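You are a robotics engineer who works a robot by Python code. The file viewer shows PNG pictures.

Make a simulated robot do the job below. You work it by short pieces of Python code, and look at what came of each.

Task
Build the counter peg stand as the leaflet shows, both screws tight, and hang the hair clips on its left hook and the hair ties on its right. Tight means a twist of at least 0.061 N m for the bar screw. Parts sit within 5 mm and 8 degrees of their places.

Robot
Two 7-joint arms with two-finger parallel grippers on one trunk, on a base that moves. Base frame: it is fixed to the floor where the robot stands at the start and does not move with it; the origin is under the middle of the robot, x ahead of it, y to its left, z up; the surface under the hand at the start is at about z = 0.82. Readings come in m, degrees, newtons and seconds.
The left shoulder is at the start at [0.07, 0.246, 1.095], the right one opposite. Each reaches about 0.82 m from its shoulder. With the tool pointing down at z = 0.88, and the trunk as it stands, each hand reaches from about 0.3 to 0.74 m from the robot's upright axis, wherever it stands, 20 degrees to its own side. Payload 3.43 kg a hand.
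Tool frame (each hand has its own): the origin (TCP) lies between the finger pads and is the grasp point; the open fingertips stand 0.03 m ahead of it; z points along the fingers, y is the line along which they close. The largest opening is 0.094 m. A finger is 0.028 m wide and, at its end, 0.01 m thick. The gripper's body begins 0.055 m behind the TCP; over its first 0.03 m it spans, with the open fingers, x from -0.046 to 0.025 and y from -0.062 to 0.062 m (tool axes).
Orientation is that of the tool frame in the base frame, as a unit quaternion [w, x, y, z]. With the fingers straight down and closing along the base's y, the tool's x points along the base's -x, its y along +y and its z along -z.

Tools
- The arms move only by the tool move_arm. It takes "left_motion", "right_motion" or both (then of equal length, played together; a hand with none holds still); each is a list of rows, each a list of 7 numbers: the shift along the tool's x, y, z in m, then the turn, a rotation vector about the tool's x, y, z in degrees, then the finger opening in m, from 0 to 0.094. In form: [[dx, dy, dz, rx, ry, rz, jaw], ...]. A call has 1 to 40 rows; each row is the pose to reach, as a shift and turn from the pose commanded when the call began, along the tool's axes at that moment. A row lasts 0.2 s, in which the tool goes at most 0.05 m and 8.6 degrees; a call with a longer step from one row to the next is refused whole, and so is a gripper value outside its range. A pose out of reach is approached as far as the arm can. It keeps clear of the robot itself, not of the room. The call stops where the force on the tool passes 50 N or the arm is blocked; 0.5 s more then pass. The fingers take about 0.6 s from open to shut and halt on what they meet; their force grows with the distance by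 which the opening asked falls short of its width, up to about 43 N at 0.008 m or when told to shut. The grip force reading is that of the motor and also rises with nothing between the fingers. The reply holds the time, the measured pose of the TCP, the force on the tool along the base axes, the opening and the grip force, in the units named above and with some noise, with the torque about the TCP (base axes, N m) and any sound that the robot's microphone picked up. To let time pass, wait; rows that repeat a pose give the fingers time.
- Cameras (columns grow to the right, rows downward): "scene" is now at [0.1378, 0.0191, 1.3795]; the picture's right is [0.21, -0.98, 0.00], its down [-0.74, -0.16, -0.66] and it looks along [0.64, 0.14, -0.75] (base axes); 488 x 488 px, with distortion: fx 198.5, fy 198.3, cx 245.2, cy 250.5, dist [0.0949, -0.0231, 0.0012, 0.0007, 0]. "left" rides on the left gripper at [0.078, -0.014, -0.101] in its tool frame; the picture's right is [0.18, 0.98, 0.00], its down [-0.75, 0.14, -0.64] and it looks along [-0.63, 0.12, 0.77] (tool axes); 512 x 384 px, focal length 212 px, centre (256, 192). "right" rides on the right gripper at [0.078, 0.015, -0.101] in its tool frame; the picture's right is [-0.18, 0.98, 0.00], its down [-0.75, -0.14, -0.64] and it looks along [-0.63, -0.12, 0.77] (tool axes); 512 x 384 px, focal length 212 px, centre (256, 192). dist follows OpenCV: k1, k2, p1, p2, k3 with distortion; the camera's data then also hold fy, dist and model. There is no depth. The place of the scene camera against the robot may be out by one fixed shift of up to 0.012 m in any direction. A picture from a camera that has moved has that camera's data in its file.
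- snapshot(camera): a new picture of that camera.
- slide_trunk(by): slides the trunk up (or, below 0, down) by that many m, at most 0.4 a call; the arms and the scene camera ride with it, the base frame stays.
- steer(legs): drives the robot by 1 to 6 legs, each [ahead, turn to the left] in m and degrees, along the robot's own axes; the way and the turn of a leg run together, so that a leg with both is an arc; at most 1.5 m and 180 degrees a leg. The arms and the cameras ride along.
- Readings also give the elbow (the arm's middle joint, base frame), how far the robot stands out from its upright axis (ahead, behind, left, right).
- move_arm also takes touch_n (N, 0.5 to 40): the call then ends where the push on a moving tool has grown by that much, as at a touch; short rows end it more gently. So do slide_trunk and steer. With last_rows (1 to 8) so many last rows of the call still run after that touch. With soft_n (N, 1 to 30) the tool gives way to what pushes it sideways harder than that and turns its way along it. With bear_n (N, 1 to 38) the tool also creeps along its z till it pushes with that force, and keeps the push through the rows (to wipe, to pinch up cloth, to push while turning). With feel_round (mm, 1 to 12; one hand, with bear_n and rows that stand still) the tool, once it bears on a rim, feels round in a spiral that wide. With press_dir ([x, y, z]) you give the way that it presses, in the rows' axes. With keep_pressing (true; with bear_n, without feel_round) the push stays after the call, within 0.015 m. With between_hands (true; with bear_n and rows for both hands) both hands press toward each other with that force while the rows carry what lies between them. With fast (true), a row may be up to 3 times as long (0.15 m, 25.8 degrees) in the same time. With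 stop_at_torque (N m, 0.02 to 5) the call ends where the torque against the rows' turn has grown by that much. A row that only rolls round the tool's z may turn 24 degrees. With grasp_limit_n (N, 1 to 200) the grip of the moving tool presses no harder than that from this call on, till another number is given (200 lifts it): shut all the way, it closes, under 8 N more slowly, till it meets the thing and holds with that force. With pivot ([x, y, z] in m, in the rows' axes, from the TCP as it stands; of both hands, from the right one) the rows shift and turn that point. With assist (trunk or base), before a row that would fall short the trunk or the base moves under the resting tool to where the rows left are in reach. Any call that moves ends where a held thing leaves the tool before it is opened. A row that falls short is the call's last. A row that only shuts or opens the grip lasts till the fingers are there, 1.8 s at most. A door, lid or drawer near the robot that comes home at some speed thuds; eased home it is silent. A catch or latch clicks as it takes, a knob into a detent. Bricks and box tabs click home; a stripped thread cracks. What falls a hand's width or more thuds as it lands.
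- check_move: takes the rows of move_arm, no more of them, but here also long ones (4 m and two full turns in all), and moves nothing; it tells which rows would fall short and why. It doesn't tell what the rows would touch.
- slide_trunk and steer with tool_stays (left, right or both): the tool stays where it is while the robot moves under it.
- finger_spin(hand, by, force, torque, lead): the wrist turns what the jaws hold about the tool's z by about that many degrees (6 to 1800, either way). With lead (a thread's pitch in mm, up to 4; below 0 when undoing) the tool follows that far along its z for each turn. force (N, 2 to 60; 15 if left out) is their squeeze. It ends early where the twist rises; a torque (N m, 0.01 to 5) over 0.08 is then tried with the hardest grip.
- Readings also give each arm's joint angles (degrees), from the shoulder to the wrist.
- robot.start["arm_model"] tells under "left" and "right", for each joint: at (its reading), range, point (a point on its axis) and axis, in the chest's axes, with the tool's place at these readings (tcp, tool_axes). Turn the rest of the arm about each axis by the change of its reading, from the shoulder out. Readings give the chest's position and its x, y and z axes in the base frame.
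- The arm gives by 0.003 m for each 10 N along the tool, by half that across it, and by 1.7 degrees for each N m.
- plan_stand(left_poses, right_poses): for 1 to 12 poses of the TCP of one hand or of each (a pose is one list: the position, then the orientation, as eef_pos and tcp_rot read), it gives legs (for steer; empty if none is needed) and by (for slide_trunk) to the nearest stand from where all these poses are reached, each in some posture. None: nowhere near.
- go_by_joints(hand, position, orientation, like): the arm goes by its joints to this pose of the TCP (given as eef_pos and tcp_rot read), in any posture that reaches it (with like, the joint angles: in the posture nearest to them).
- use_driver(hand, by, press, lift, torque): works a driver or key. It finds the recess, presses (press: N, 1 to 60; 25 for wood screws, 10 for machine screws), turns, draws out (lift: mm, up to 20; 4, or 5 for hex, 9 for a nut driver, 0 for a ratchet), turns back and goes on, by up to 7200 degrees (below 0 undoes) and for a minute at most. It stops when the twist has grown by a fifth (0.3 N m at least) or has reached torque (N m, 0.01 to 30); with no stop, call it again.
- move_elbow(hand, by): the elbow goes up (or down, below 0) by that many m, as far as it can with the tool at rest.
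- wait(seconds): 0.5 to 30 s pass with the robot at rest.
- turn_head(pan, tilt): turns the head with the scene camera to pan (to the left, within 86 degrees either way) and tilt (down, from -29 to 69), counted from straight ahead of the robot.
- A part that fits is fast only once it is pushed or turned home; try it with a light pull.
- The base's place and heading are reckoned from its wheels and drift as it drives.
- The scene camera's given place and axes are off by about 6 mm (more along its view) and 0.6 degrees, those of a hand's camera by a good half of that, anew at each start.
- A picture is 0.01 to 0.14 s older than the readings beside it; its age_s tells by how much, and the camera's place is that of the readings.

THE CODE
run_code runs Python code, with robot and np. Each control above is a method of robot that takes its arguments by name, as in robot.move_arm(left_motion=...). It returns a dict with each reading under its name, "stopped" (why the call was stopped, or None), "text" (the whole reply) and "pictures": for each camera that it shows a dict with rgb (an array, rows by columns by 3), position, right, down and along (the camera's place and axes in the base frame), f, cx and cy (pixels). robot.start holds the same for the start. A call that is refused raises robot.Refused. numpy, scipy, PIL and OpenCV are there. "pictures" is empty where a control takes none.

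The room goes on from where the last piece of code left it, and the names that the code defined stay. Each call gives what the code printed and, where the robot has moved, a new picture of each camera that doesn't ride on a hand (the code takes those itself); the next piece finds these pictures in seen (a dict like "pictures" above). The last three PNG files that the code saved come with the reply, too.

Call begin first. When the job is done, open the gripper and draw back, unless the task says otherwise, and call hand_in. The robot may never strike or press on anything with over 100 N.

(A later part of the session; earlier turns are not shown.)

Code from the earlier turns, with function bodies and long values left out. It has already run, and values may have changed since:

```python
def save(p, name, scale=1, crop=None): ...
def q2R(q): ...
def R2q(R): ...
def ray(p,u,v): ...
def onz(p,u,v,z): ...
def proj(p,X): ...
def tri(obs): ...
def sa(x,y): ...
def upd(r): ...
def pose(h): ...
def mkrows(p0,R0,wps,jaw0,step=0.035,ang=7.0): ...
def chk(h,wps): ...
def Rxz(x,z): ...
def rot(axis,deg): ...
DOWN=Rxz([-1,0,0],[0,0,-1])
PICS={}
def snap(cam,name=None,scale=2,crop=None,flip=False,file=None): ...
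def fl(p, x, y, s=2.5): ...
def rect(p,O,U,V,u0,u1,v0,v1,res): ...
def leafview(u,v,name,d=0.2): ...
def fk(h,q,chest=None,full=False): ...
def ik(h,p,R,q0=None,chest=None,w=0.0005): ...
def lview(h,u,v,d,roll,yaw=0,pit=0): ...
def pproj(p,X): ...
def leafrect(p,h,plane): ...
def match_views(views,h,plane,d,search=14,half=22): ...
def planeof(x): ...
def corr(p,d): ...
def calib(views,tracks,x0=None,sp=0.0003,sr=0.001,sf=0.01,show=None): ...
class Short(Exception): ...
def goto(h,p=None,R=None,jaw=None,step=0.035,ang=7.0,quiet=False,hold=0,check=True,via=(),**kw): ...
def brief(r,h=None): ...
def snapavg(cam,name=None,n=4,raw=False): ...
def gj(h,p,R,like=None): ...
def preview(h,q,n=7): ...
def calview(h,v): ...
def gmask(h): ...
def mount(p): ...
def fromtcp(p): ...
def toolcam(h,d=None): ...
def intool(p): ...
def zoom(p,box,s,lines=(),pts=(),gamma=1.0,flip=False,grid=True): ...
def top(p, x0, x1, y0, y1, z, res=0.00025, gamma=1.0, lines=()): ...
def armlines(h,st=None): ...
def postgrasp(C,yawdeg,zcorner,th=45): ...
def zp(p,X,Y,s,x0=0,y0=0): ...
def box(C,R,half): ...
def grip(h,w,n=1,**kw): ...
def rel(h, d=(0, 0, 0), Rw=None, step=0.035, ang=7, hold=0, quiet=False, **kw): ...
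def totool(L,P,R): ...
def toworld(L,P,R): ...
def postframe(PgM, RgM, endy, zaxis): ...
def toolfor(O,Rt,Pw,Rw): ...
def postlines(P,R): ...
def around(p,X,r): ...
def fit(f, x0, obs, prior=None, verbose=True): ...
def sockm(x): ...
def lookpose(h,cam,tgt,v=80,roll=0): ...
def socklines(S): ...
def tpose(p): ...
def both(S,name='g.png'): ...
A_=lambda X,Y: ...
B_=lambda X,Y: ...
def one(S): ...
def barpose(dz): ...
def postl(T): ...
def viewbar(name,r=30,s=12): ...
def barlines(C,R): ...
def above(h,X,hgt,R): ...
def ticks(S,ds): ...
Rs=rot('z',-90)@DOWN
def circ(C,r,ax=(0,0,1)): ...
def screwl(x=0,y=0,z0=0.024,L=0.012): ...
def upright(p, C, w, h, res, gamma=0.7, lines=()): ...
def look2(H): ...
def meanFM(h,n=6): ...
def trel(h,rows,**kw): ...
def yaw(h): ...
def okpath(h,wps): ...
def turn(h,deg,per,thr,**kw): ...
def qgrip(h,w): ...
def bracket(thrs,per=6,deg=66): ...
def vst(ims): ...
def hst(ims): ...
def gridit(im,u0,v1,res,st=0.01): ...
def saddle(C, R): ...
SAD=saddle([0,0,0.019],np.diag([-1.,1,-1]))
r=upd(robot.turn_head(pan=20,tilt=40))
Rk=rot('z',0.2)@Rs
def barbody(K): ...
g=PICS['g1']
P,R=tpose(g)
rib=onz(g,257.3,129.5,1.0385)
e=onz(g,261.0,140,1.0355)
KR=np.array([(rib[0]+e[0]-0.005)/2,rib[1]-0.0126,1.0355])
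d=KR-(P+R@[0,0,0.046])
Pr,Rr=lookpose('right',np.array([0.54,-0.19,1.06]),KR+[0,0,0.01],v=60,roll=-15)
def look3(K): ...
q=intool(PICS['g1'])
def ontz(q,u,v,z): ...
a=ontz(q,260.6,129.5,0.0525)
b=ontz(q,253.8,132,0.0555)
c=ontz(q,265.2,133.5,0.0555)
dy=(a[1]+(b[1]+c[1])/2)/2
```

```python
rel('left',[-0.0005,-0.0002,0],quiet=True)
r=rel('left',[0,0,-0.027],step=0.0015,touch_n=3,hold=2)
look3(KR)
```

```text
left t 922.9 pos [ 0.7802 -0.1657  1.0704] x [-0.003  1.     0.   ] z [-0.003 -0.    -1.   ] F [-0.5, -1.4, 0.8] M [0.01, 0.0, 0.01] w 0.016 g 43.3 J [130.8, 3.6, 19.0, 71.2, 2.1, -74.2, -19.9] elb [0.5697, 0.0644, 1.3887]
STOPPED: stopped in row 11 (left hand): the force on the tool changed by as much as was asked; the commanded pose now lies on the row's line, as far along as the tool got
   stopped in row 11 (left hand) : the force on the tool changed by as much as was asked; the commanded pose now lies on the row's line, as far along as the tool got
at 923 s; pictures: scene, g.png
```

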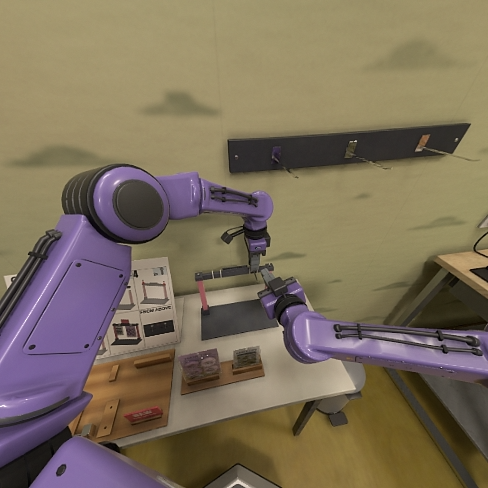

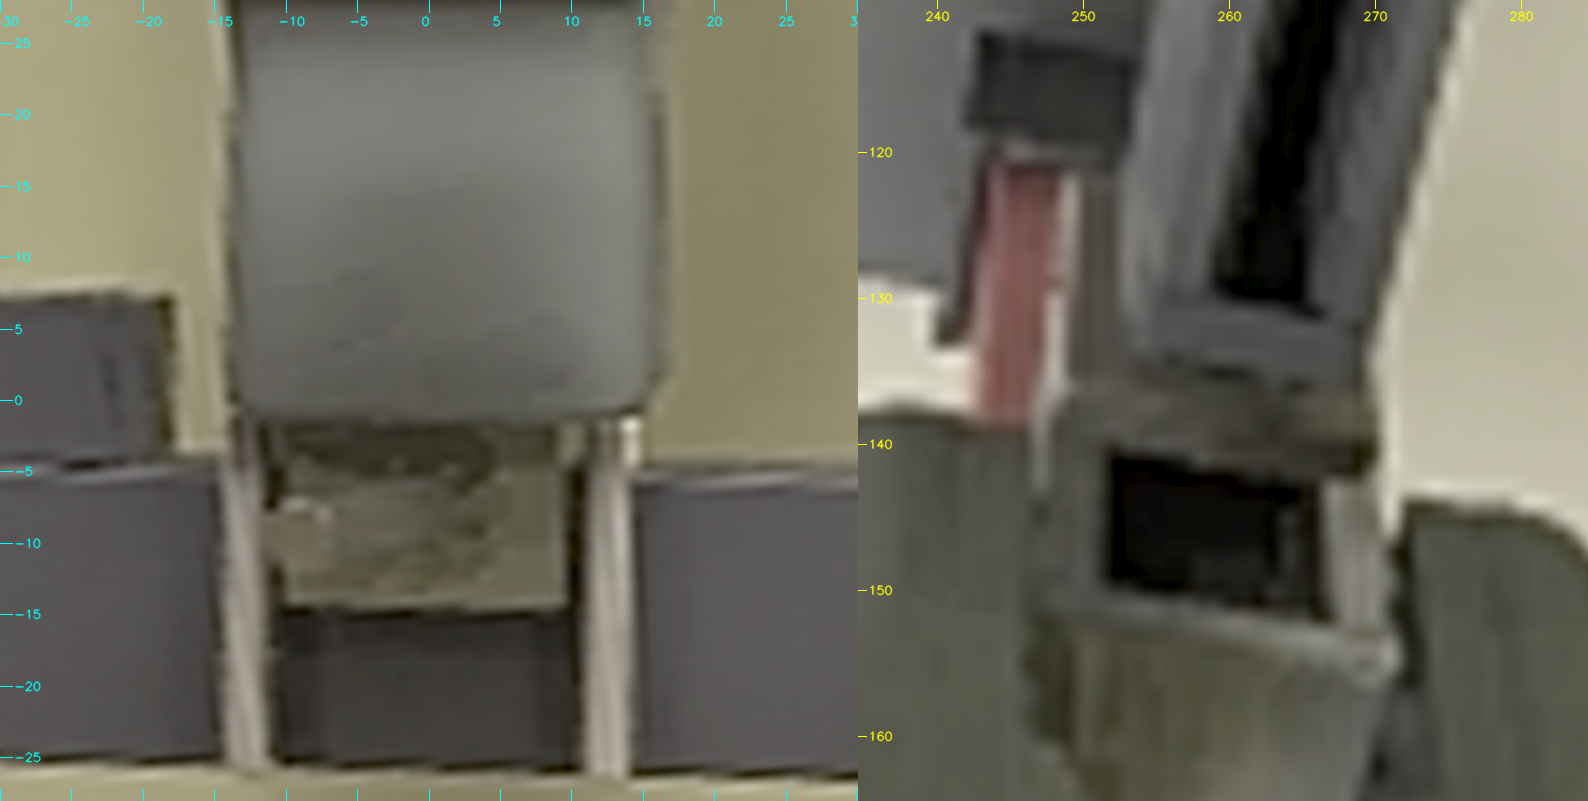

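```python
rel('left',[0,0,0.0005],quiet=True)
grip('left',0.024,2)
rel('left',[0,0,0.02],step=0.005,hold=1)
look3(KR)
```

```text
left t 924.0 pos [ 0.7813 -0.1646  1.0706] x [-0.003  1.     0.   ] z [-0.003 -0.    -1.   ] F [0.8, 0.2, -0.2] M [0.02, 0.02, 0.02] w 0.0237 g 0.1 J [130.8, 3.6, 19.0, 71.1, 2.2, -74.4, -19.9] elb [0.5697, 0.0644, 1.3887]
   left_mean force : [0.06, 0.08, 0.15]
   right_mean force : [-0.14, -0.07, -0.01]
left t 925.6 pos [ 0.7817 -0.1666  1.0909] x [-0.003  1.     0.001] z [-0.001  0.001 -1.   ] F [-0.9, 0.2, -0.6] M [0.02, 0.01, 0.0] w 0.0237 g 0.0 J [132.5, 3.8, 19.4, 70.5, 3.5, -77.2, -19.1] elb [0.5667, 0.0683, 1.3911]
at 926 s; pictures: scene, g.png
```

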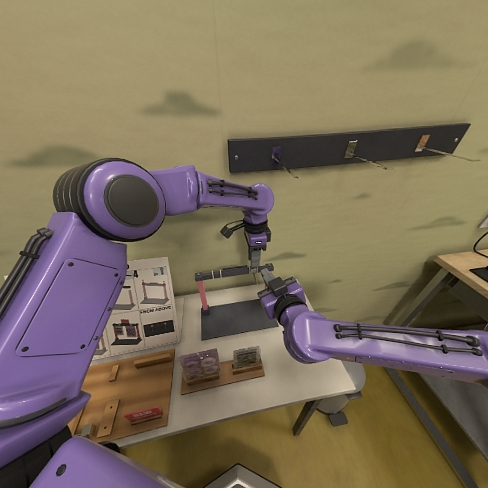

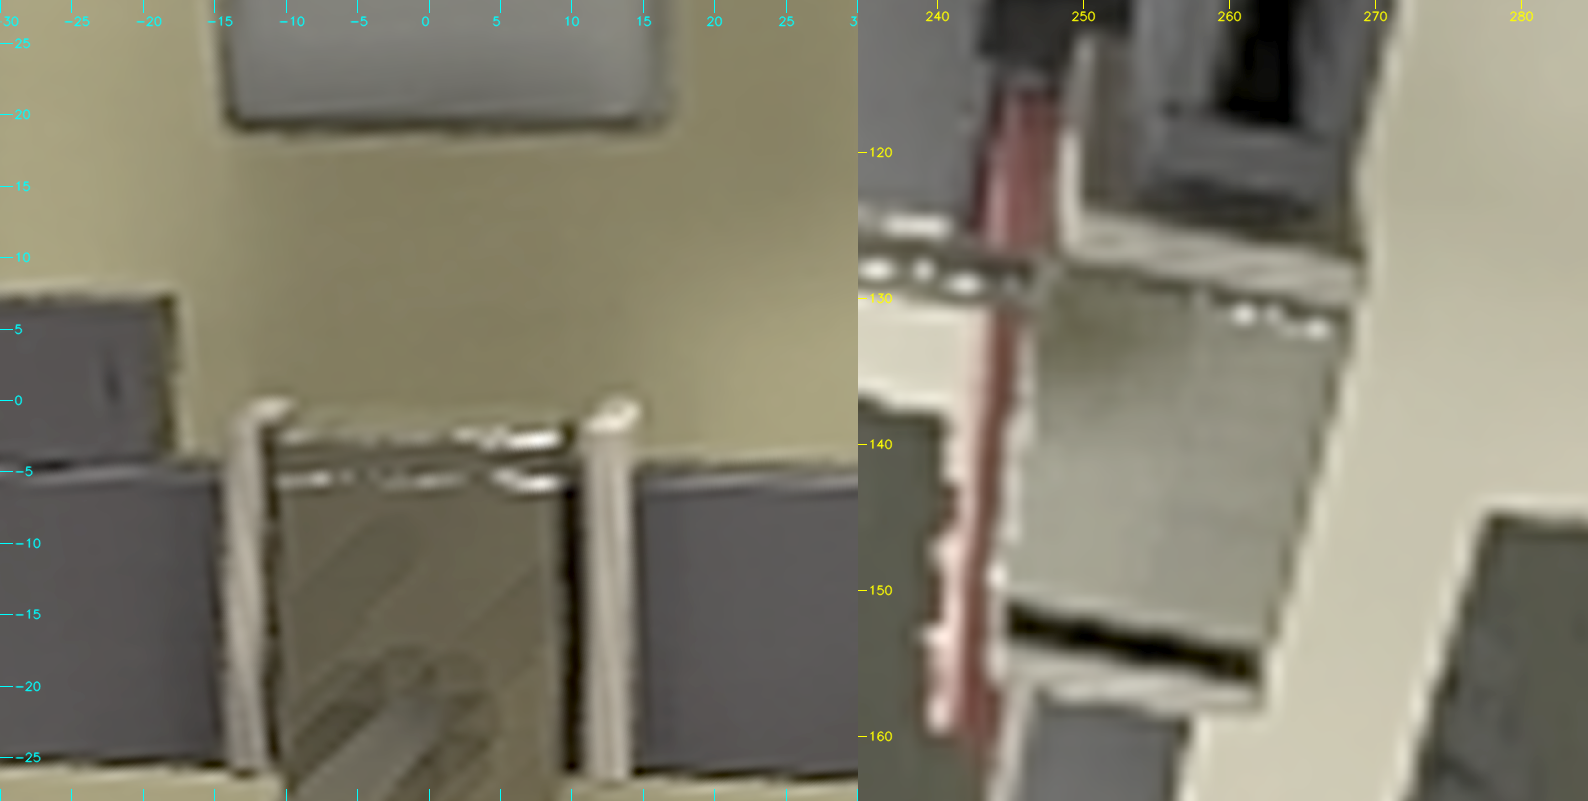

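```python
def parkright():
    P,R=pose('right'); goto('right',[0.52,-0.40,1.13],rot('z',15)@rot('y',-70)@DOWN@rot('z',10),quiet=True)
parkright()
goto('left',[0.678,0.015,1.105],rot('z',-60)@DOWN,via=[(np.array([0.76,-0.12,1.105]),Rs)],quiet=True)
r=upd(robot.steer(legs=[[0,30]])); print(r['robot x, y, heading'],r['stopped'],r['chest position']); brief(r)
r=upd(robot.turn_head(pan=15,tilt=55))
Rh=rot('z',3)@DOWN; HF=np.array([0.4973,0.3065,0.8534])
goto('left',HF+[0,0,0.04],Rh,jaw=0.028,via=[(np.array([0.56,0.30,0.98]),Rh),(np.array([0.515,0.3065,0.915]),Rh)],step=0.025,hold=2)
g=snapavg('left','g1',n=6); P,R=tpose(g)
save(zoom(intool(g),(225,115,295,185),12,saddle([0,0,P[2]-0.8534],np.diag([-1.,1,-1])),gamma=0.8),'g.png'); print(P)
```

```text
[0.1782, -0.0019, -0.1] None [0.1765, 0.0003, 1.2205]
left t 932.2 pos [0.5991 0.2663 1.1034] x [-0.869  0.495 -0.007] z [ 0.005 -0.005 -1.   ] F [-0.1, -0.5, 1.0] M [0.0, -0.01, 0.04] w 0.0237 g 0.1 J [169.0, 11.3, 1.1, 121.3, 0.3, -56.5, -5.8] elb [0.3297, 0.3024, 1.4952]
right t 932.2 pos [ 0.6758 -0.1726  1.1304] x [-0.359 -0.118 -0.926] z [ 0.661  0.668 -0.342] F [0.3, 0.3, -0.2] M [0.0, -0.01, -0.01] w 0.0 g 32.7 J [146.1, 75.8, 26.3, 132.2, 62.8, 7.9, -142.7] elb [0.3151, -0.5245, 1.2739]
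left t 936.4 pos [0.497  0.3075 0.8935] x [-0.999 -0.048  0.   ] z [ 0.    -0.006 -1.   ] F [0.0, -0.9, 0.2] M [-0.01, 0.01, 0.01] w 0.028 g 0.0 J [139.2, 9.7, -10.4, 136.1, -6.8, -2.6, -3.3] elb [0.4536, 0.301, 1.4171]
   left_mean force : [0.1, -0.09, -0.39]
   right_mean force : [-0.11, -0.24, -0.25]
[0.4975 0.3075 0.8934]
at 936 s; pictures: scene, g.png
```

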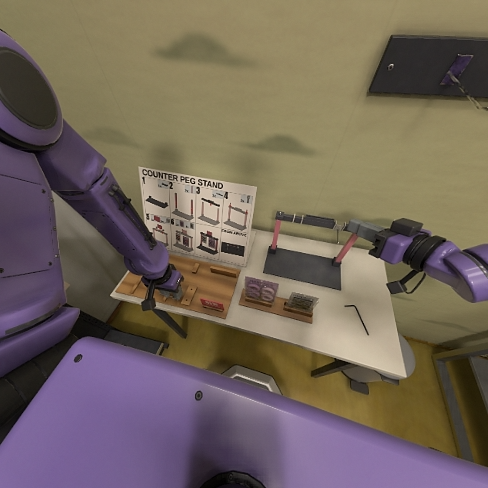

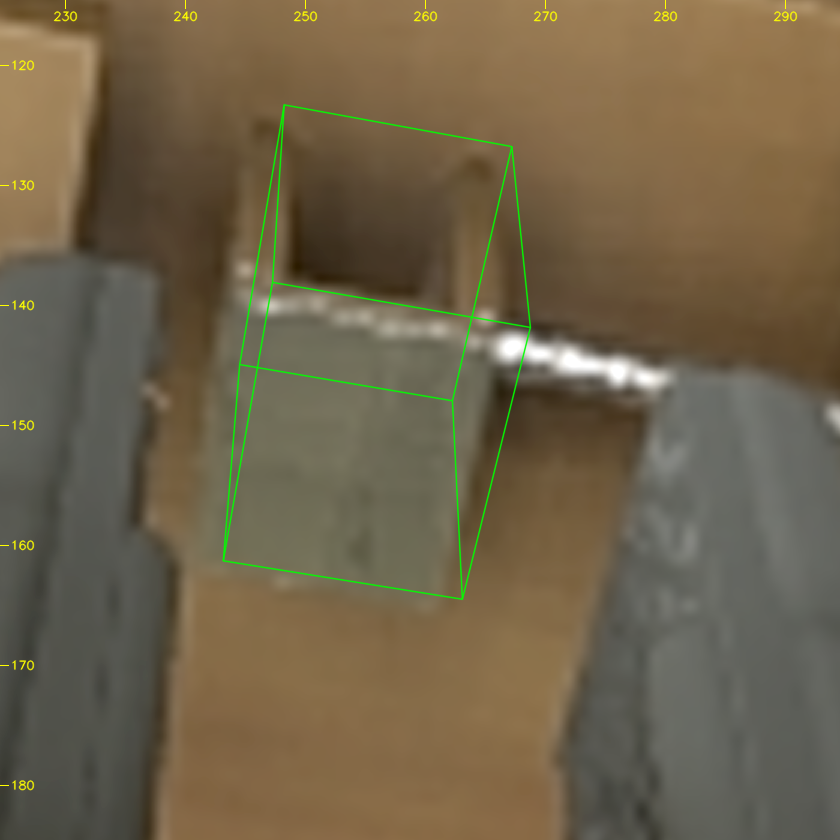

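```python
rel('left',[0.0015,-0.0017,0],quiet=True)
r=rel('left',[0,0,-0.021],step=0.005,touch_n=3,hold=1)
assert not r['stopped']
grip('left',0.0,2); r=upd(robot.wait(seconds=0.5)); print(r['left_width'])
g3=snapavg('left','g3',n=4)
rel('left',[0,0,0.03],step=0.005,quiet=True)
rel('left',[0.05,0,0.08],hold=1,step=0.02)
g4=snapavg('left','g4',n=4)
save(np.hstack([zoom(intool(g),(225,115,330,185),7,SAD,gamma=0.8) for g in(g3,g4)]),'g.png')
```

```text
left t 938.5 pos [0.4987 0.3046 0.8729] x [-0.999 -0.046  0.002] z [-0.002 -0.002 -1.   ] F [0.2, -0.6, 0.2] M [0.02, 0.0, -0.02] w 0.028 g 0.1 J [134.2, 9.8, -9.2, 133.7, -7.1, 0.3, -3.7] elb [0.4697, 0.2979, 1.3979]
left t 939.3 pos [0.4988 0.3045 0.8728] x [-0.999 -0.054 -0.002] z [ 0.002 -0.004 -1.   ] F [0.2, -0.2, 0.2] M [0.02, 0.03, 0.0] w 0.0157 g 42.8 J [134.2, 9.8, -9.2, 133.7, -6.9, 0.3, -3.4] elb [0.4716, 0.3022, 1.3995]
   left_mean force : [0.14, -0.09, 0.59]
   right_mean force : [0.08, -0.25, -0.49]
0.0157
left t 943.2 pos [0.5473 0.3047 0.9824] x [-0.998 -0.056  0.   ] z [ 0.    -0.004 -1.   ] F [1.1, 0.2, -0.3] M [0.01, -0.04, 0.0] w 0.0157 g 43.2 J [155.6, 7.1, -9.4, 131.9, 0.9, -26.6, 4.0] elb [0.3919, 0.2866, 1.4705]
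at 943 s; pictures: scene, g.png
```

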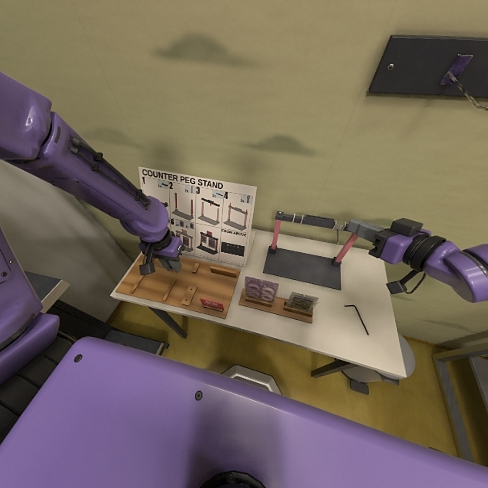

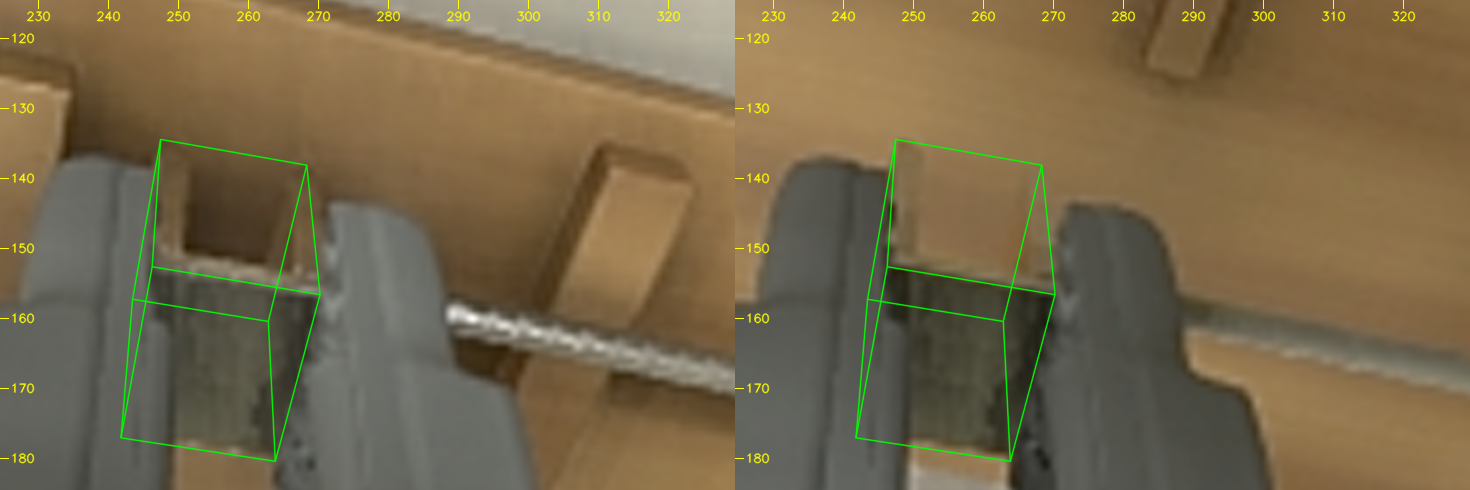

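```python
goto('left',[0.60,0.27,1.11],rot('z',60)@DOWN,step=0.025,quiet=True)
r=upd(robot.steer(legs=[[0,-25]])); print(r['robot x, y, heading'],r['stopped'],r['chest position']); brief(r)
r=upd(robot.turn_head(pan=20,tilt=40))
Rk=rot('z',90.2)@DOWN
KL=np.array([0.7785,-0.0385,1.0355])
goto('left',KL+[0,0,0.055],Rk,via=[(np.array([0.74,0.0,1.11]),Rk),(KL+[0,0,0.07],Rk)],step=0.02,hold=2)
Pr,Rr=lookpose('right',np.array([0.535,-0.075,1.065]),KL+[0,0,0.01],v=60,roll=-15)
goto('right',Pr,Rr,via=[(Pr+[-0.02,-0.1,0.01],Rr)],hold=2)
look3(KL)
```

```text
[0.1797, -0.0025, -25.6] None [0.1772, 0.0001, 1.2191]
left t 947.9 pos [0.6764 0.0608 1.1104] x [-0.827 -0.562 -0.001] z [-0.001  0.004 -1.   ] F [-0.8, 0.6, -0.7] M [-0.02, 0.02, 0.03] w 0.0157 g 42.4 J [167.6, -11.3, -9.0, 120.1, 32.2, -58.8, 58.0] elb [0.4049, 0.1071, 1.4914]
right t 947.9 pos [ 0.5551 -0.3683  1.1298] x [-0.375  0.043 -0.926] z [ 0.882  0.323 -0.342] F [-0.5, -0.3, -0.6] M [0.01, -0.01, 0.0] w 0.0 g 32.3 J [146.3, 75.8, 26.1, 132.2, 62.9, 7.9, -142.8] elb [0.0791, -0.532, 1.2747]
left t 952.3 pos [ 0.78   -0.0374  1.091 ] x [ 0.    -1.    -0.004] z [ 0.004  0.004 -1.   ] F [-0.6, 0.3, -0.9] M [-0.03, 0.0, -0.01] w 0.0157 g 43.3 J [143.8, -11.1, -6.7, 87.1, 33.7, -68.2, 127.2] elb [0.4958, 0.0657, 1.4319]
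   left_mean force : [0.24, -0.32, -0.53]
   right_mean force : [0.26, -0.23, -0.1]
right t 955.3 pos [ 0.6486 -0.0569  1.1165] x [-0.174 -0.29  -0.941] z [ 0.966  0.137 -0.221] F [-0.4, 0.0, -0.1] M [-0.06, -0.02, -0.01] w 0.0 g 32.0 J [102.2, 8.4, 71.1, 117.2, -13.8, 82.3, -111.5] elb [0.3842, -0.3875, 1.273]
   left_mean force : [0.01, -0.09, -0.53]
   right_mean force : [0.36, 0.29, -0.18]
at 955 s; pictures: scene, g.png
```

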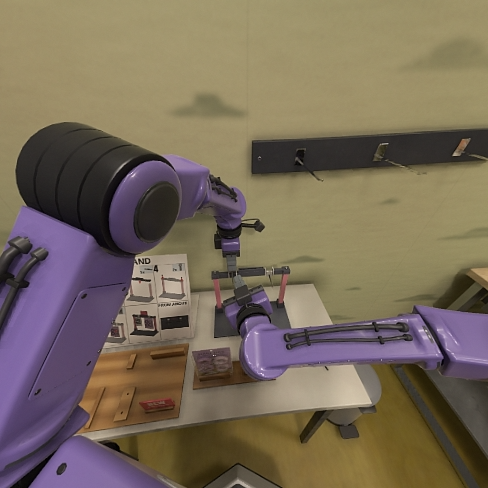

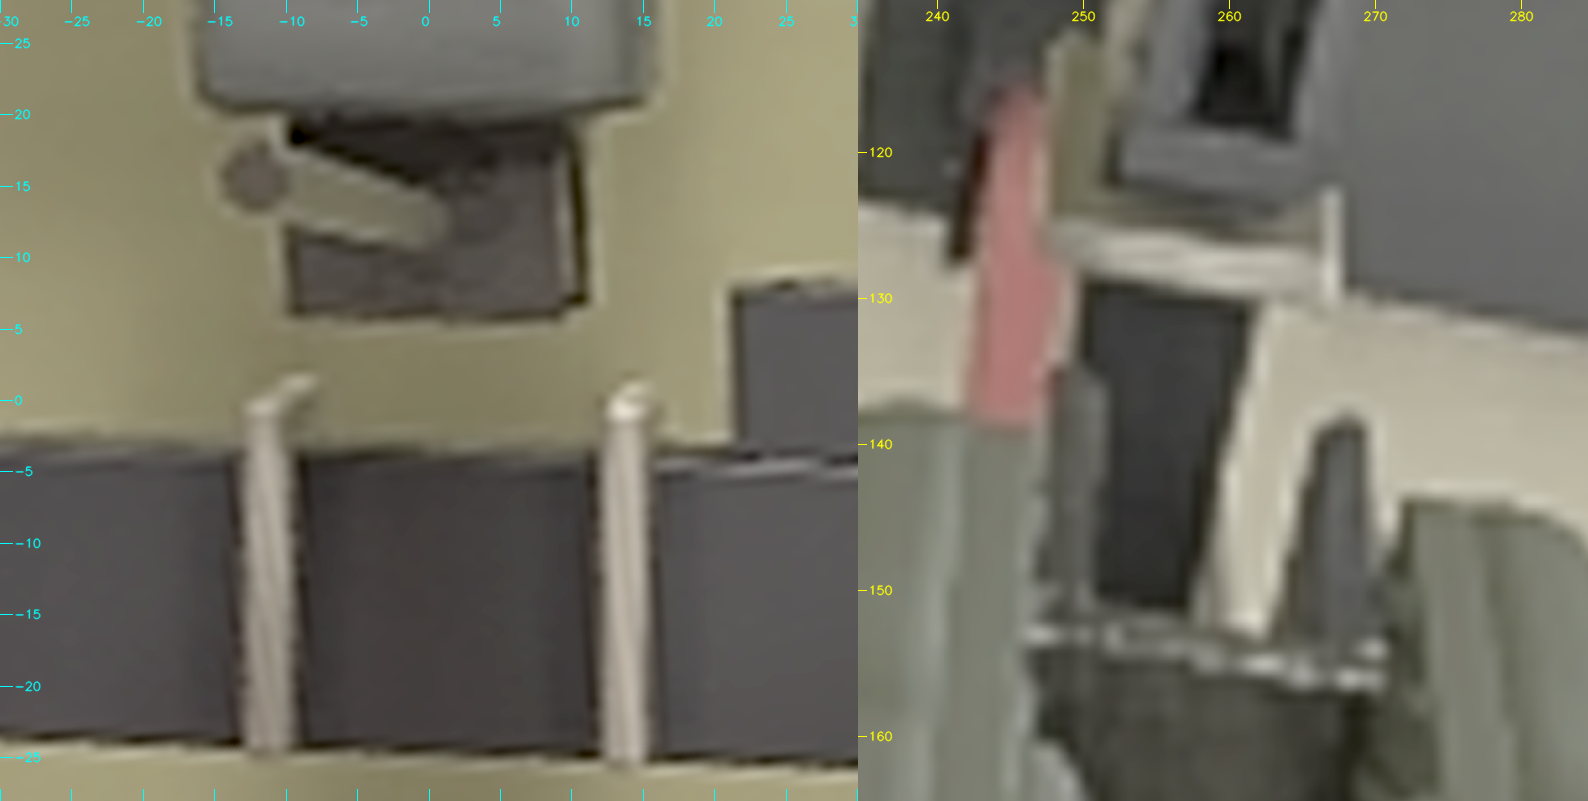

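```python
q=intool(PICS['g1'])
a=ontz(q,257.6,127.3,0.0527); b=ontz(q,249.9,129.5,0.0557); c=ontz(q,262.0,131.0,0.0557); print(a*1e3,b*1e3,c*1e3)
l1,l2=ontz(q,251.2,135.8,0.046),ontz(q,266.0,138.8,0.046); print('legs',l1*1e3,l2*1e3)
dy=(a[1]+(b[1]+c[1])/2)/2-(l1[1]+l2[1])/2; print(dy)
rel('left',[-dy,-0.0015,-0.007],quiet=True,hold=1)
look3(KL)
```

```text
[14.0298 -1.0013 52.7   ] [ 9.8852 -6.317  55.7   ] [10.4344  3.2576 55.7   ]
legs [ 9.4267 -5.0503 46.    ] [ 9.1132  6.3994 46.    ]
-0.0019400314125046576
at 956 s; pictures: scene, g.png
```

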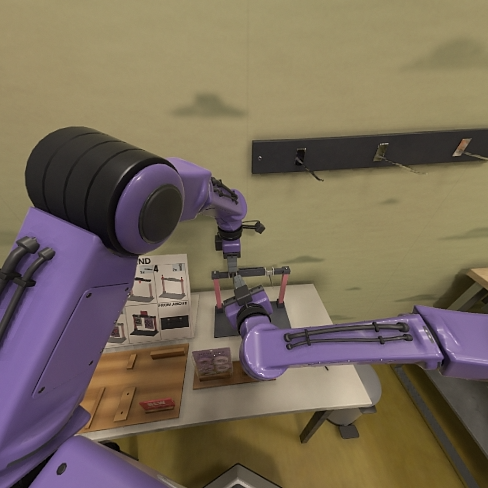

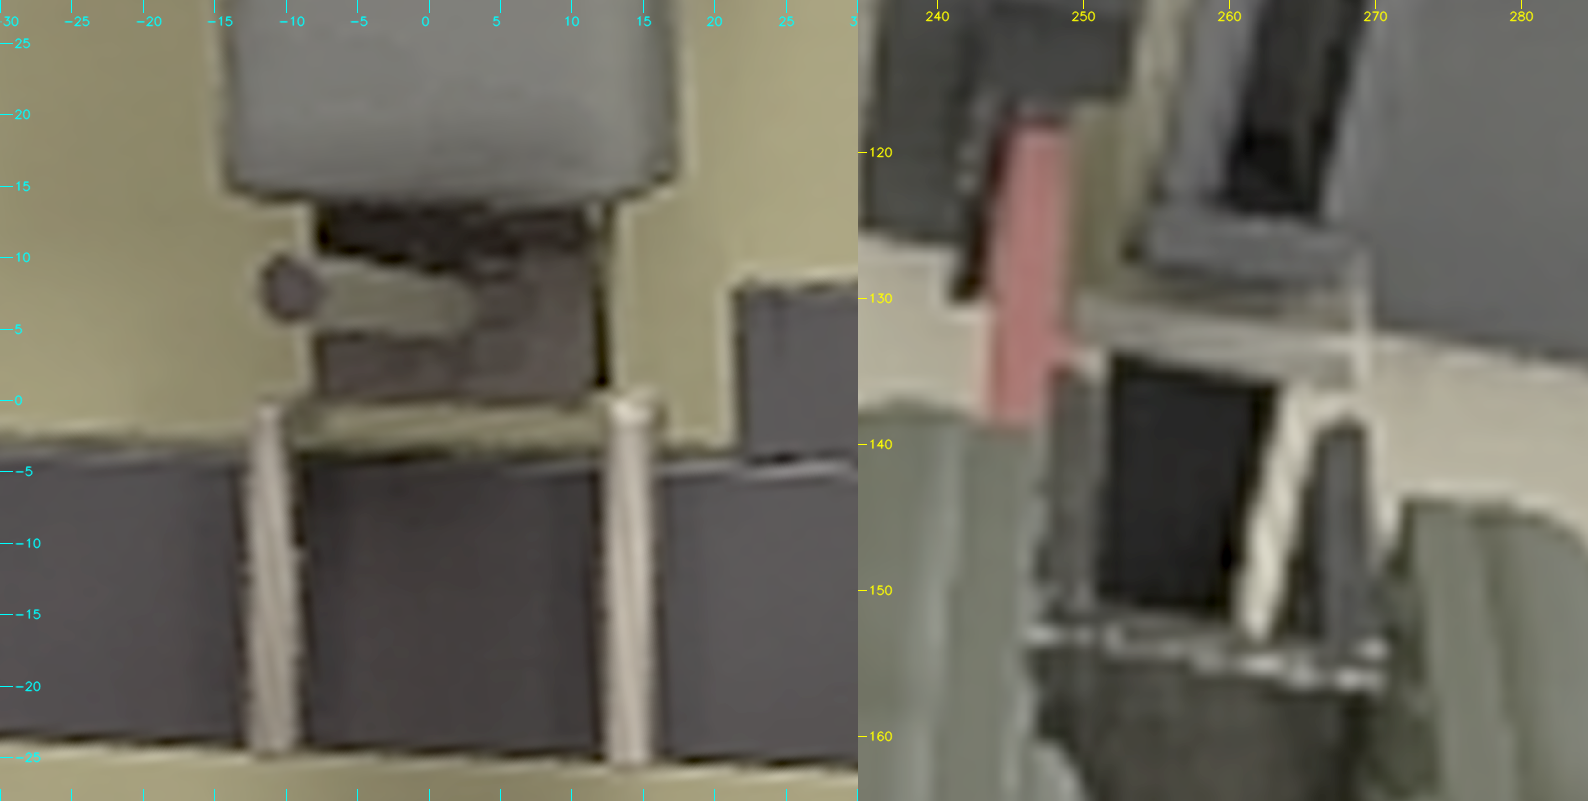

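```python
rel('left',[0,0.0004,0],quiet=True)
z0=pose('left')[0][2]
r=rel('left',[0,0,-0.018],step=0.0015,touch_n=3,hold=2)
dz=z0-pose('left')[0][2]; print('went',dz)
if dz>0.010:
    rel('left',[0,0,0.0005],quiet=True)
    grip('left',0.024,2)
    rel('left',[0,0,0.02],step=0.005,hold=1)
look3(KL)
```

```text
left t 959.6 pos [ 0.7805 -0.0391  1.0704] x [ 0.    -1.    -0.004] z [ 0.004  0.004 -1.   ] F [-0.1, 0.0, 1.2] M [-0.02, -0.01, -0.01] w 0.0157 g 42.6 J [141.2, -11.2, -6.8, 87.1, 33.2, -65.1, 126.0] elb [0.5032, 0.0587, 1.4254]
STOPPED: stopped in row 13 (left hand): the force on the tool changed by as much as was asked; the commanded pose now lies on the row's line, as far along as the tool got
   stopped in row 13 (left hand) : the force on the tool changed by as much as was asked; the commanded pose now lies on the row's line, as far along as the tool got
went 0.012499999999999956
left t 960.8 pos [ 0.7809 -0.0391  1.0706] x [ 0.    -1.    -0.004] z [ 0.004  0.004 -1.   ] F [0.3, -0.3, 0.5] M [0.0, 0.0, -0.01] w 0.0241 g 0.0 J [141.2, -11.3, -6.8, 87.0, 33.2, -65.2, 126.0] elb [0.5043, 0.0605, 1.4239]
   left_mean force : [0.1, 0.02, 0.08]
   right_mean force : [0.18, -0.07, -0.09]
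left t 962.3 pos [ 0.7811 -0.039   1.0898] x [ 0.    -1.    -0.003] z [ 0.003  0.003 -1.   ] F [0.4, -0.9, -0.3] M [0.01, 0.02, 0.02] w 0.0241 g 0.0 J [143.2, -11.1, -6.8, 86.4, 33.7, -68.3, 127.4] elb [0.4961, 0.0628, 1.4322]
at 962 s; pictures: scene, g.png
```

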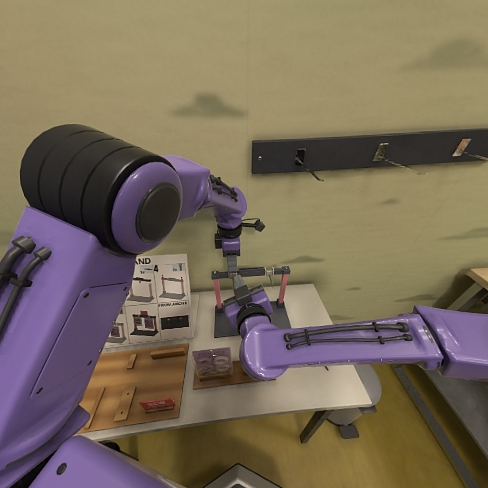

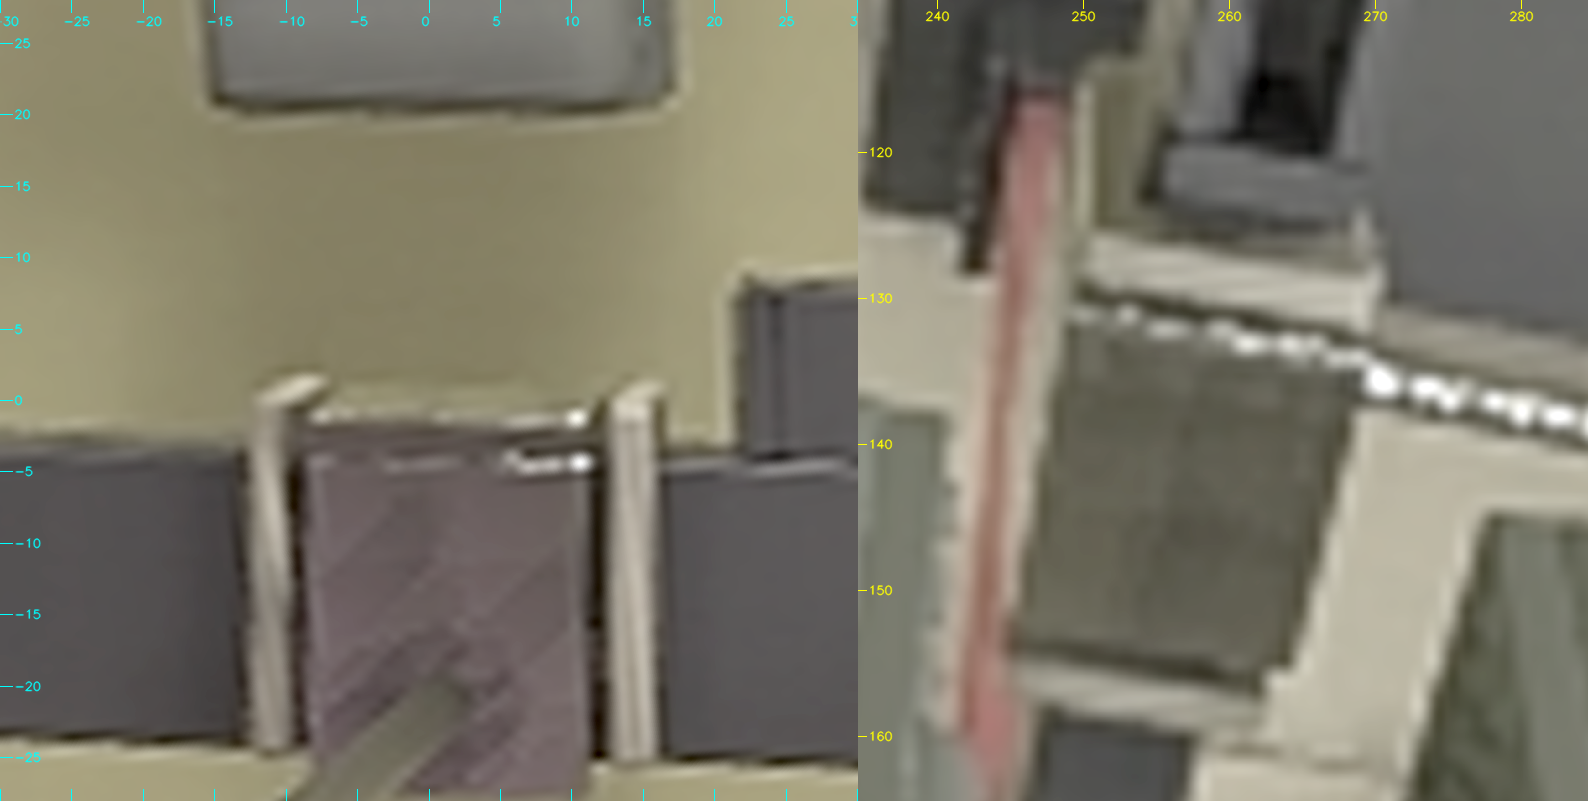

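```python
r=robot.wait(seconds=0.5); upd(r); print(r['text'])
```

```text
time: 962.8
left_eef_pos: [0.7813, -0.0391, 1.0901]
left_tcp_rot: [-0.003, 0.707, -0.707, 0.0]
left_contact_force: [0.4, -0.9, -0.6]
left_mean force: [0.11, 0.15, 0.14]
left_moment: [-0.02, -0.04, 0.0]
left_width: 0.0241
left_gripper_force: 0.1
left_joint angles: [143.2, -11.1, -6.8, 86.4, 33.7, -68.3, 127.4]
left_elbow: [0.4961, 0.0628, 1.4322]
right_eef_pos: [0.6486, -0.0569, 1.1164]
right_tcp_rot: [0.623, -0.159, 0.765, -0.038]
right_contact_force: [-0.1, 0.2, 0.2]
right_mean force: [0.16, 0.07, -0.19]
right_moment: [0.01, 0.0, -0.02]
right_width: 0.0
right_gripper_force: 32.3
right_joint angles: [102.2, 8.4, 71.1, 117.2, -13.9, 82.2, -111.4]
right_elbow: [0.3842, -0.3875, 1.273]
trunk travel left (down, up): [-0.802, 0.038]
robot x, y, heading: [0.1798, -0.0025, -25.6]
stands out: [0.633, 0.272, 0.31, 0.332]
chest position: [0.1779, 0.0003, 1.2213]
chest axes: [[0.9035, -0.4286, -0.0001], [0.4286, 0.9035, 0.0], [0.0001, 0.0, 1.0]]
head pan, tilt: [20.0, 40.0]
at 963 s; pictures: scene
```

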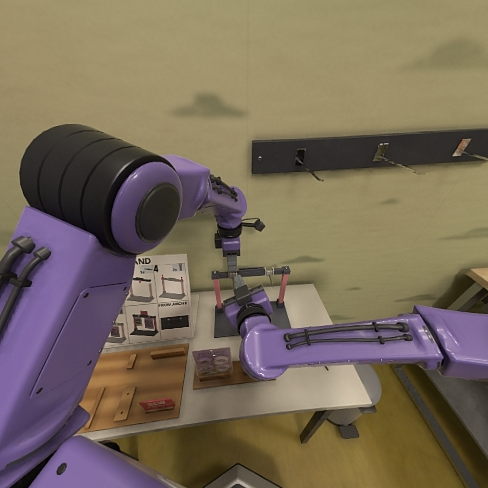

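```python
g=snapavg('left','slot0',n=8); o=snapavg('right','slot0r',n=8)
save(hst([top(g,0.755,0.805,-0.16,-0.04,1.047,res=0.00012,gamma=0.6)]),'a.png')
save(g,'b.png',2); save(o,'c.png',2)
print(g['position'],o['position'])
```

```text
[ 0.7952 -0.1168  1.1926] [ 0.5354 -0.0757  1.0652]
at 963 s; pictures: a.png, b.png, c.png
```

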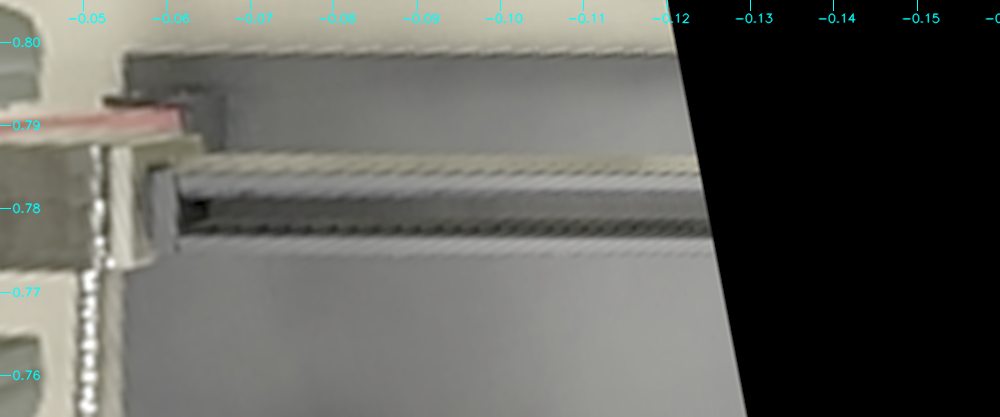

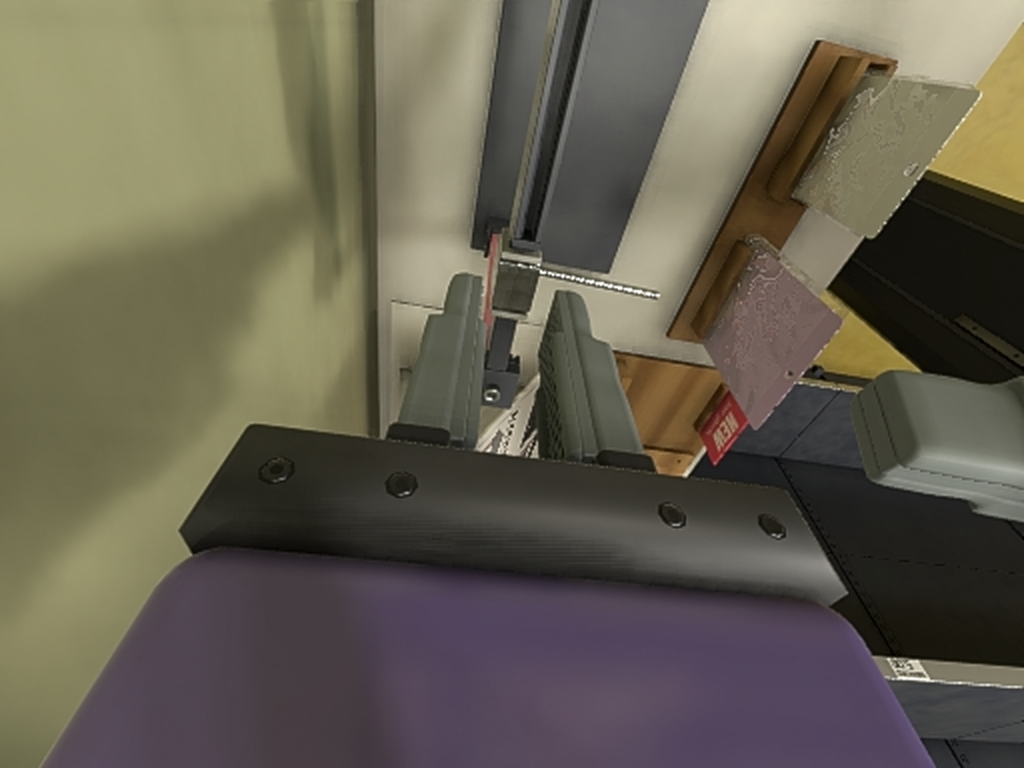

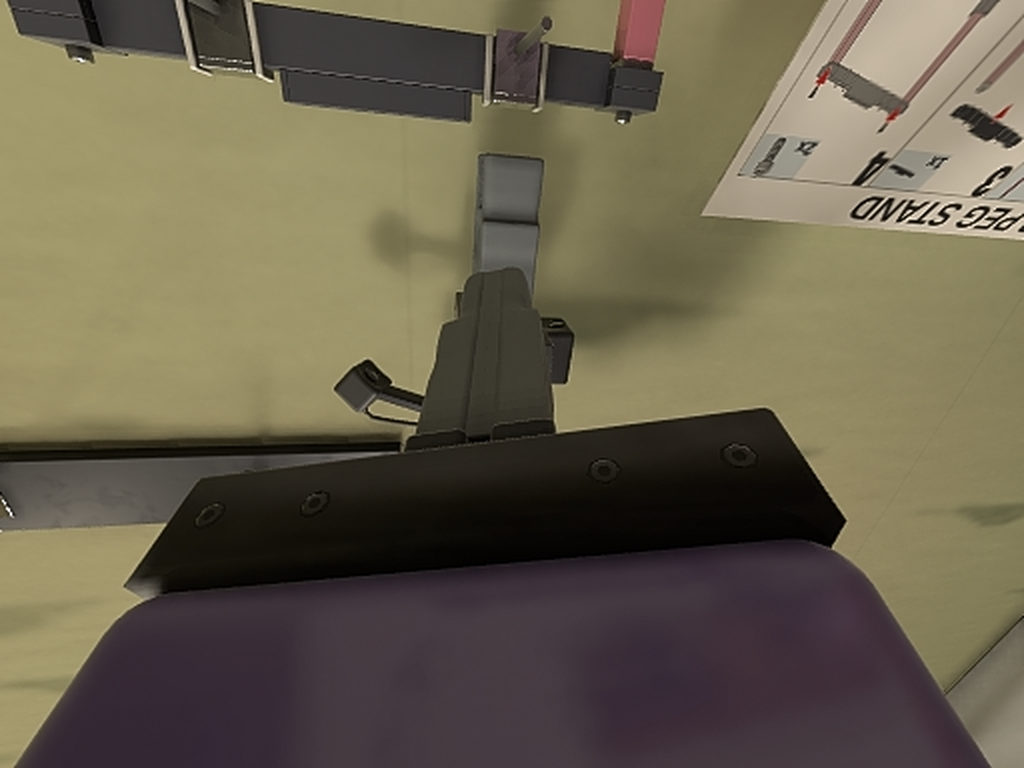

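```python
parkright()
P,R=pose('left')
goto('left',[0.781,-0.039,1.10],R,quiet=True)
goto('left',[0.678,0.04,1.105],R,quiet=True)
goto('left',[0.678,0.04,1.105],DOWN,quiet=True)
r=goto('left',[0.678,0.04,1.105],rot('z',-60)@DOWN,jaw=0.03)
print(r['left_joint angles'], r['right_eef_pos'])
```

```text
left t 973.3 pos [0.6785 0.0391 1.1055] x [-0.5    0.866  0.003] z [-0.001  0.003 -1.   ] F [0.8, 0.2, -0.8] M [0.03, 0.0, -0.03] w 0.0298 g 0.1 J [163.1, 27.3, 13.1, 117.9, -18.5, -65.8, 11.5] elb [0.4925, 0.2628, 1.4606]
[163.1, 27.3, 13.1, 117.9, -18.5, -65.8, 11.5] [0.5208, -0.3984, 1.1308]
at 973 s; pictures: scene
```

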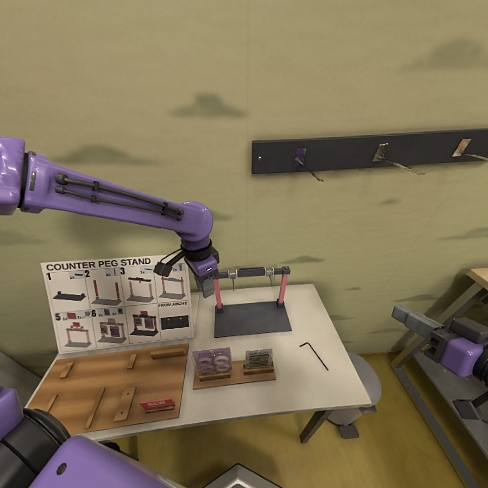

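```python
r=upd(robot.steer(legs=[[0,25.5]])); print(r['text'])
chk('left',[([0.56,0.25,1.02],Rs),([0.52,0.19,0.98],Rs),([0.50,0.18,0.93],Rs),([0.50,0.18,0.89],Rs)])
```

```text
time: 975.2
left_eef_pos: [0.6116, 0.2546, 1.1064]
left_tcp_rot: [-0.001, 0.294, 0.956, 0.001]
left_contact_force: [0.2, 0.0, -0.5]
left_moment: [0.01, -0.04, 0.0]
left_width: 0.0298
left_gripper_force: 0.0
left_joint angles: [163.1, 27.1, 13.2, 117.8, -18.4, -65.9, 11.5]
left_elbow: [0.3466, 0.3745, 1.4623]
right_eef_pos: [0.6611, -0.2088, 1.1298]
right_tcp_rot: [0.519, -0.218, 0.789, 0.247]
right_contact_force: [0.0, 0.5, -0.1]
right_moment: [-0.02, -0.03, 0.01]
right_width: 0.0
right_gripper_force: 32.2
right_joint angles: [124.9, 94.0, 50.1, 136.5, 70.6, 21.2, -166.0]
right_elbow: [0.2665, -0.5366, 1.2071]
trunk travel left (down, up): [-0.802, 0.038]
robot x, y, heading: [0.1786, -0.0023, 0.6]
stands out: [0.514, 0.272, 0.444, 0.606]
chest position: [0.1772, -0.0009, 1.2226]
chest axes: [[1.0, 0.0097, -0.0001], [-0.0097, 1.0, 0.0005], [0.0001, -0.0005, 1.0]]
head pan, tilt: [20.0, 40.0]
every row is in reach
at 975 s; pictures: scene
```

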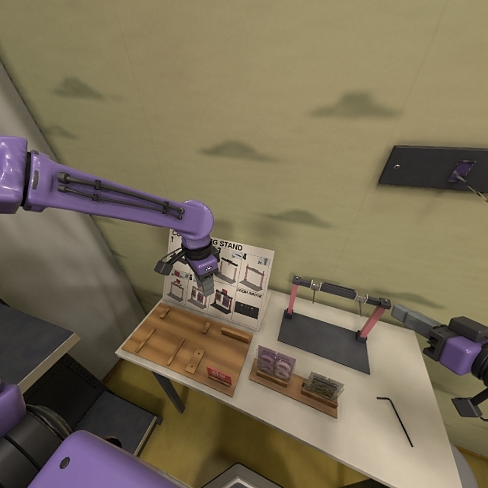

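```python
goto('left',[0.55,0.20,1.02],Rs,quiet=True)
a=snapavg('left','s0',n=6)
r=goto('left',[0.51,0.18,0.965],Rs)
b=snapavg('left','s1',n=6)
save(a,'a.png',2); save(b,'b.png',2)
```

```text
left t 979.5 pos [0.5126 0.179  0.9651] x [0.003 1.    0.001] z [-0.001  0.001 -1.   ] F [0.1, 0.0, -0.6] M [-0.01, 0.02, 0.01] w 0.0298 g 0.0 J [144.5, 24.4, 22.4, 137.7, -59.4, -40.2, -8.5] elb [0.4226, 0.3595, 1.4246]
at 980 s; pictures: scene, a.png, b.png
```

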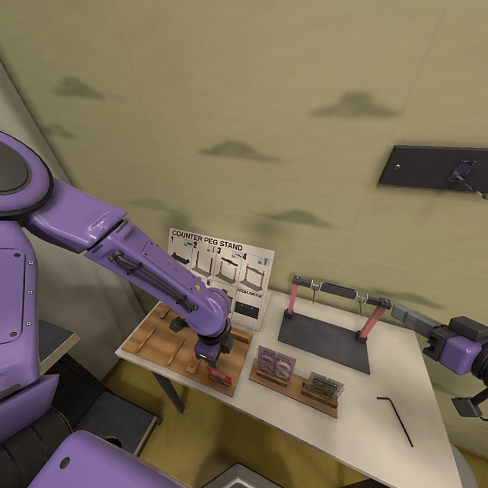

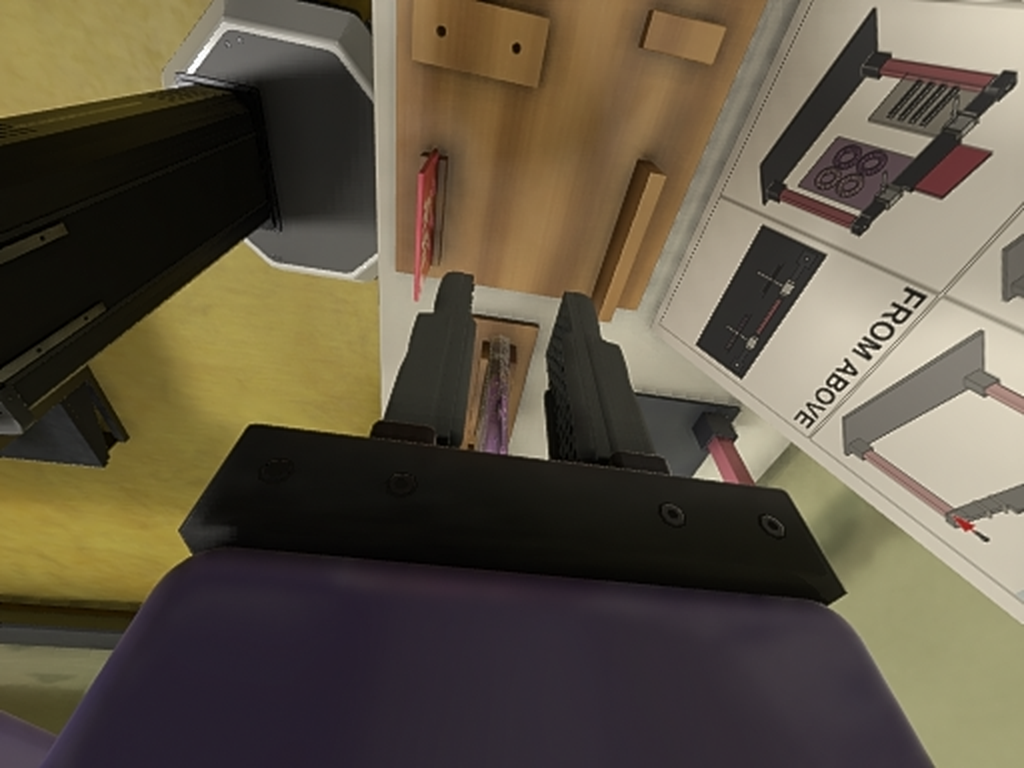

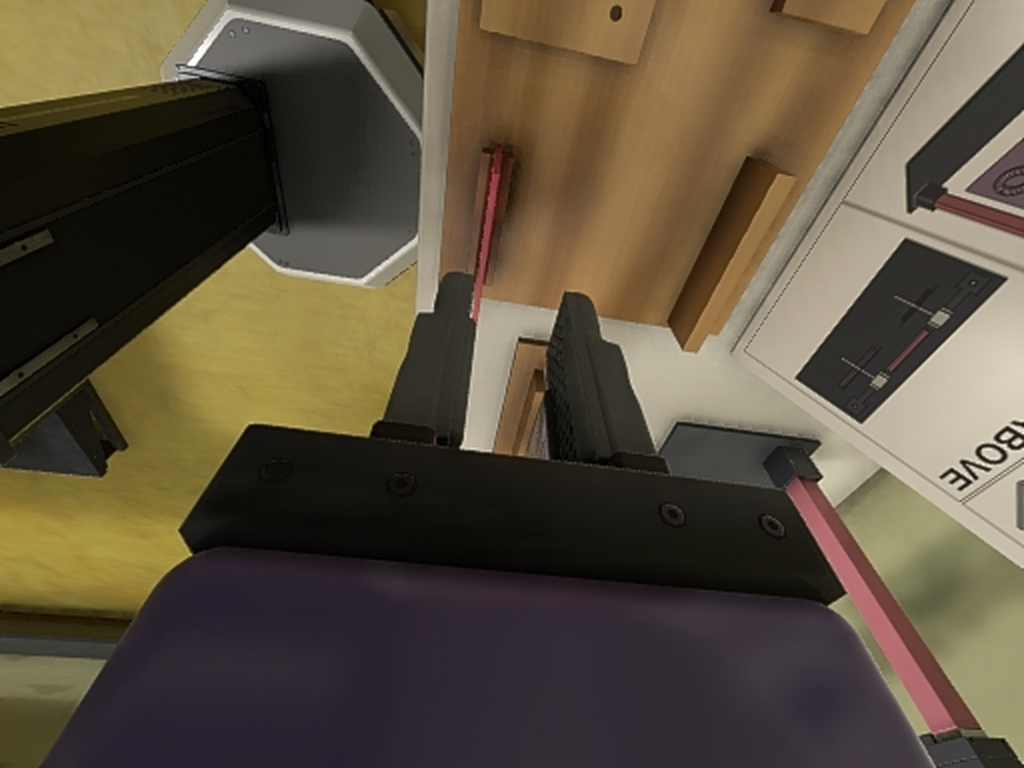

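```python
goto('left',[0.585,0.19,0.99],Rs,quiet=True)
c=snapavg('left','s2',n=6)
save(hst([zoom(PICS['s0'],(195,65,235,160),9),zoom(PICS['s1'],(225,65,265,170),9)]),'a.png'); save(c,'b.png',2)
```

```text
at 981 s; pictures: scene, a.png, b.png
```

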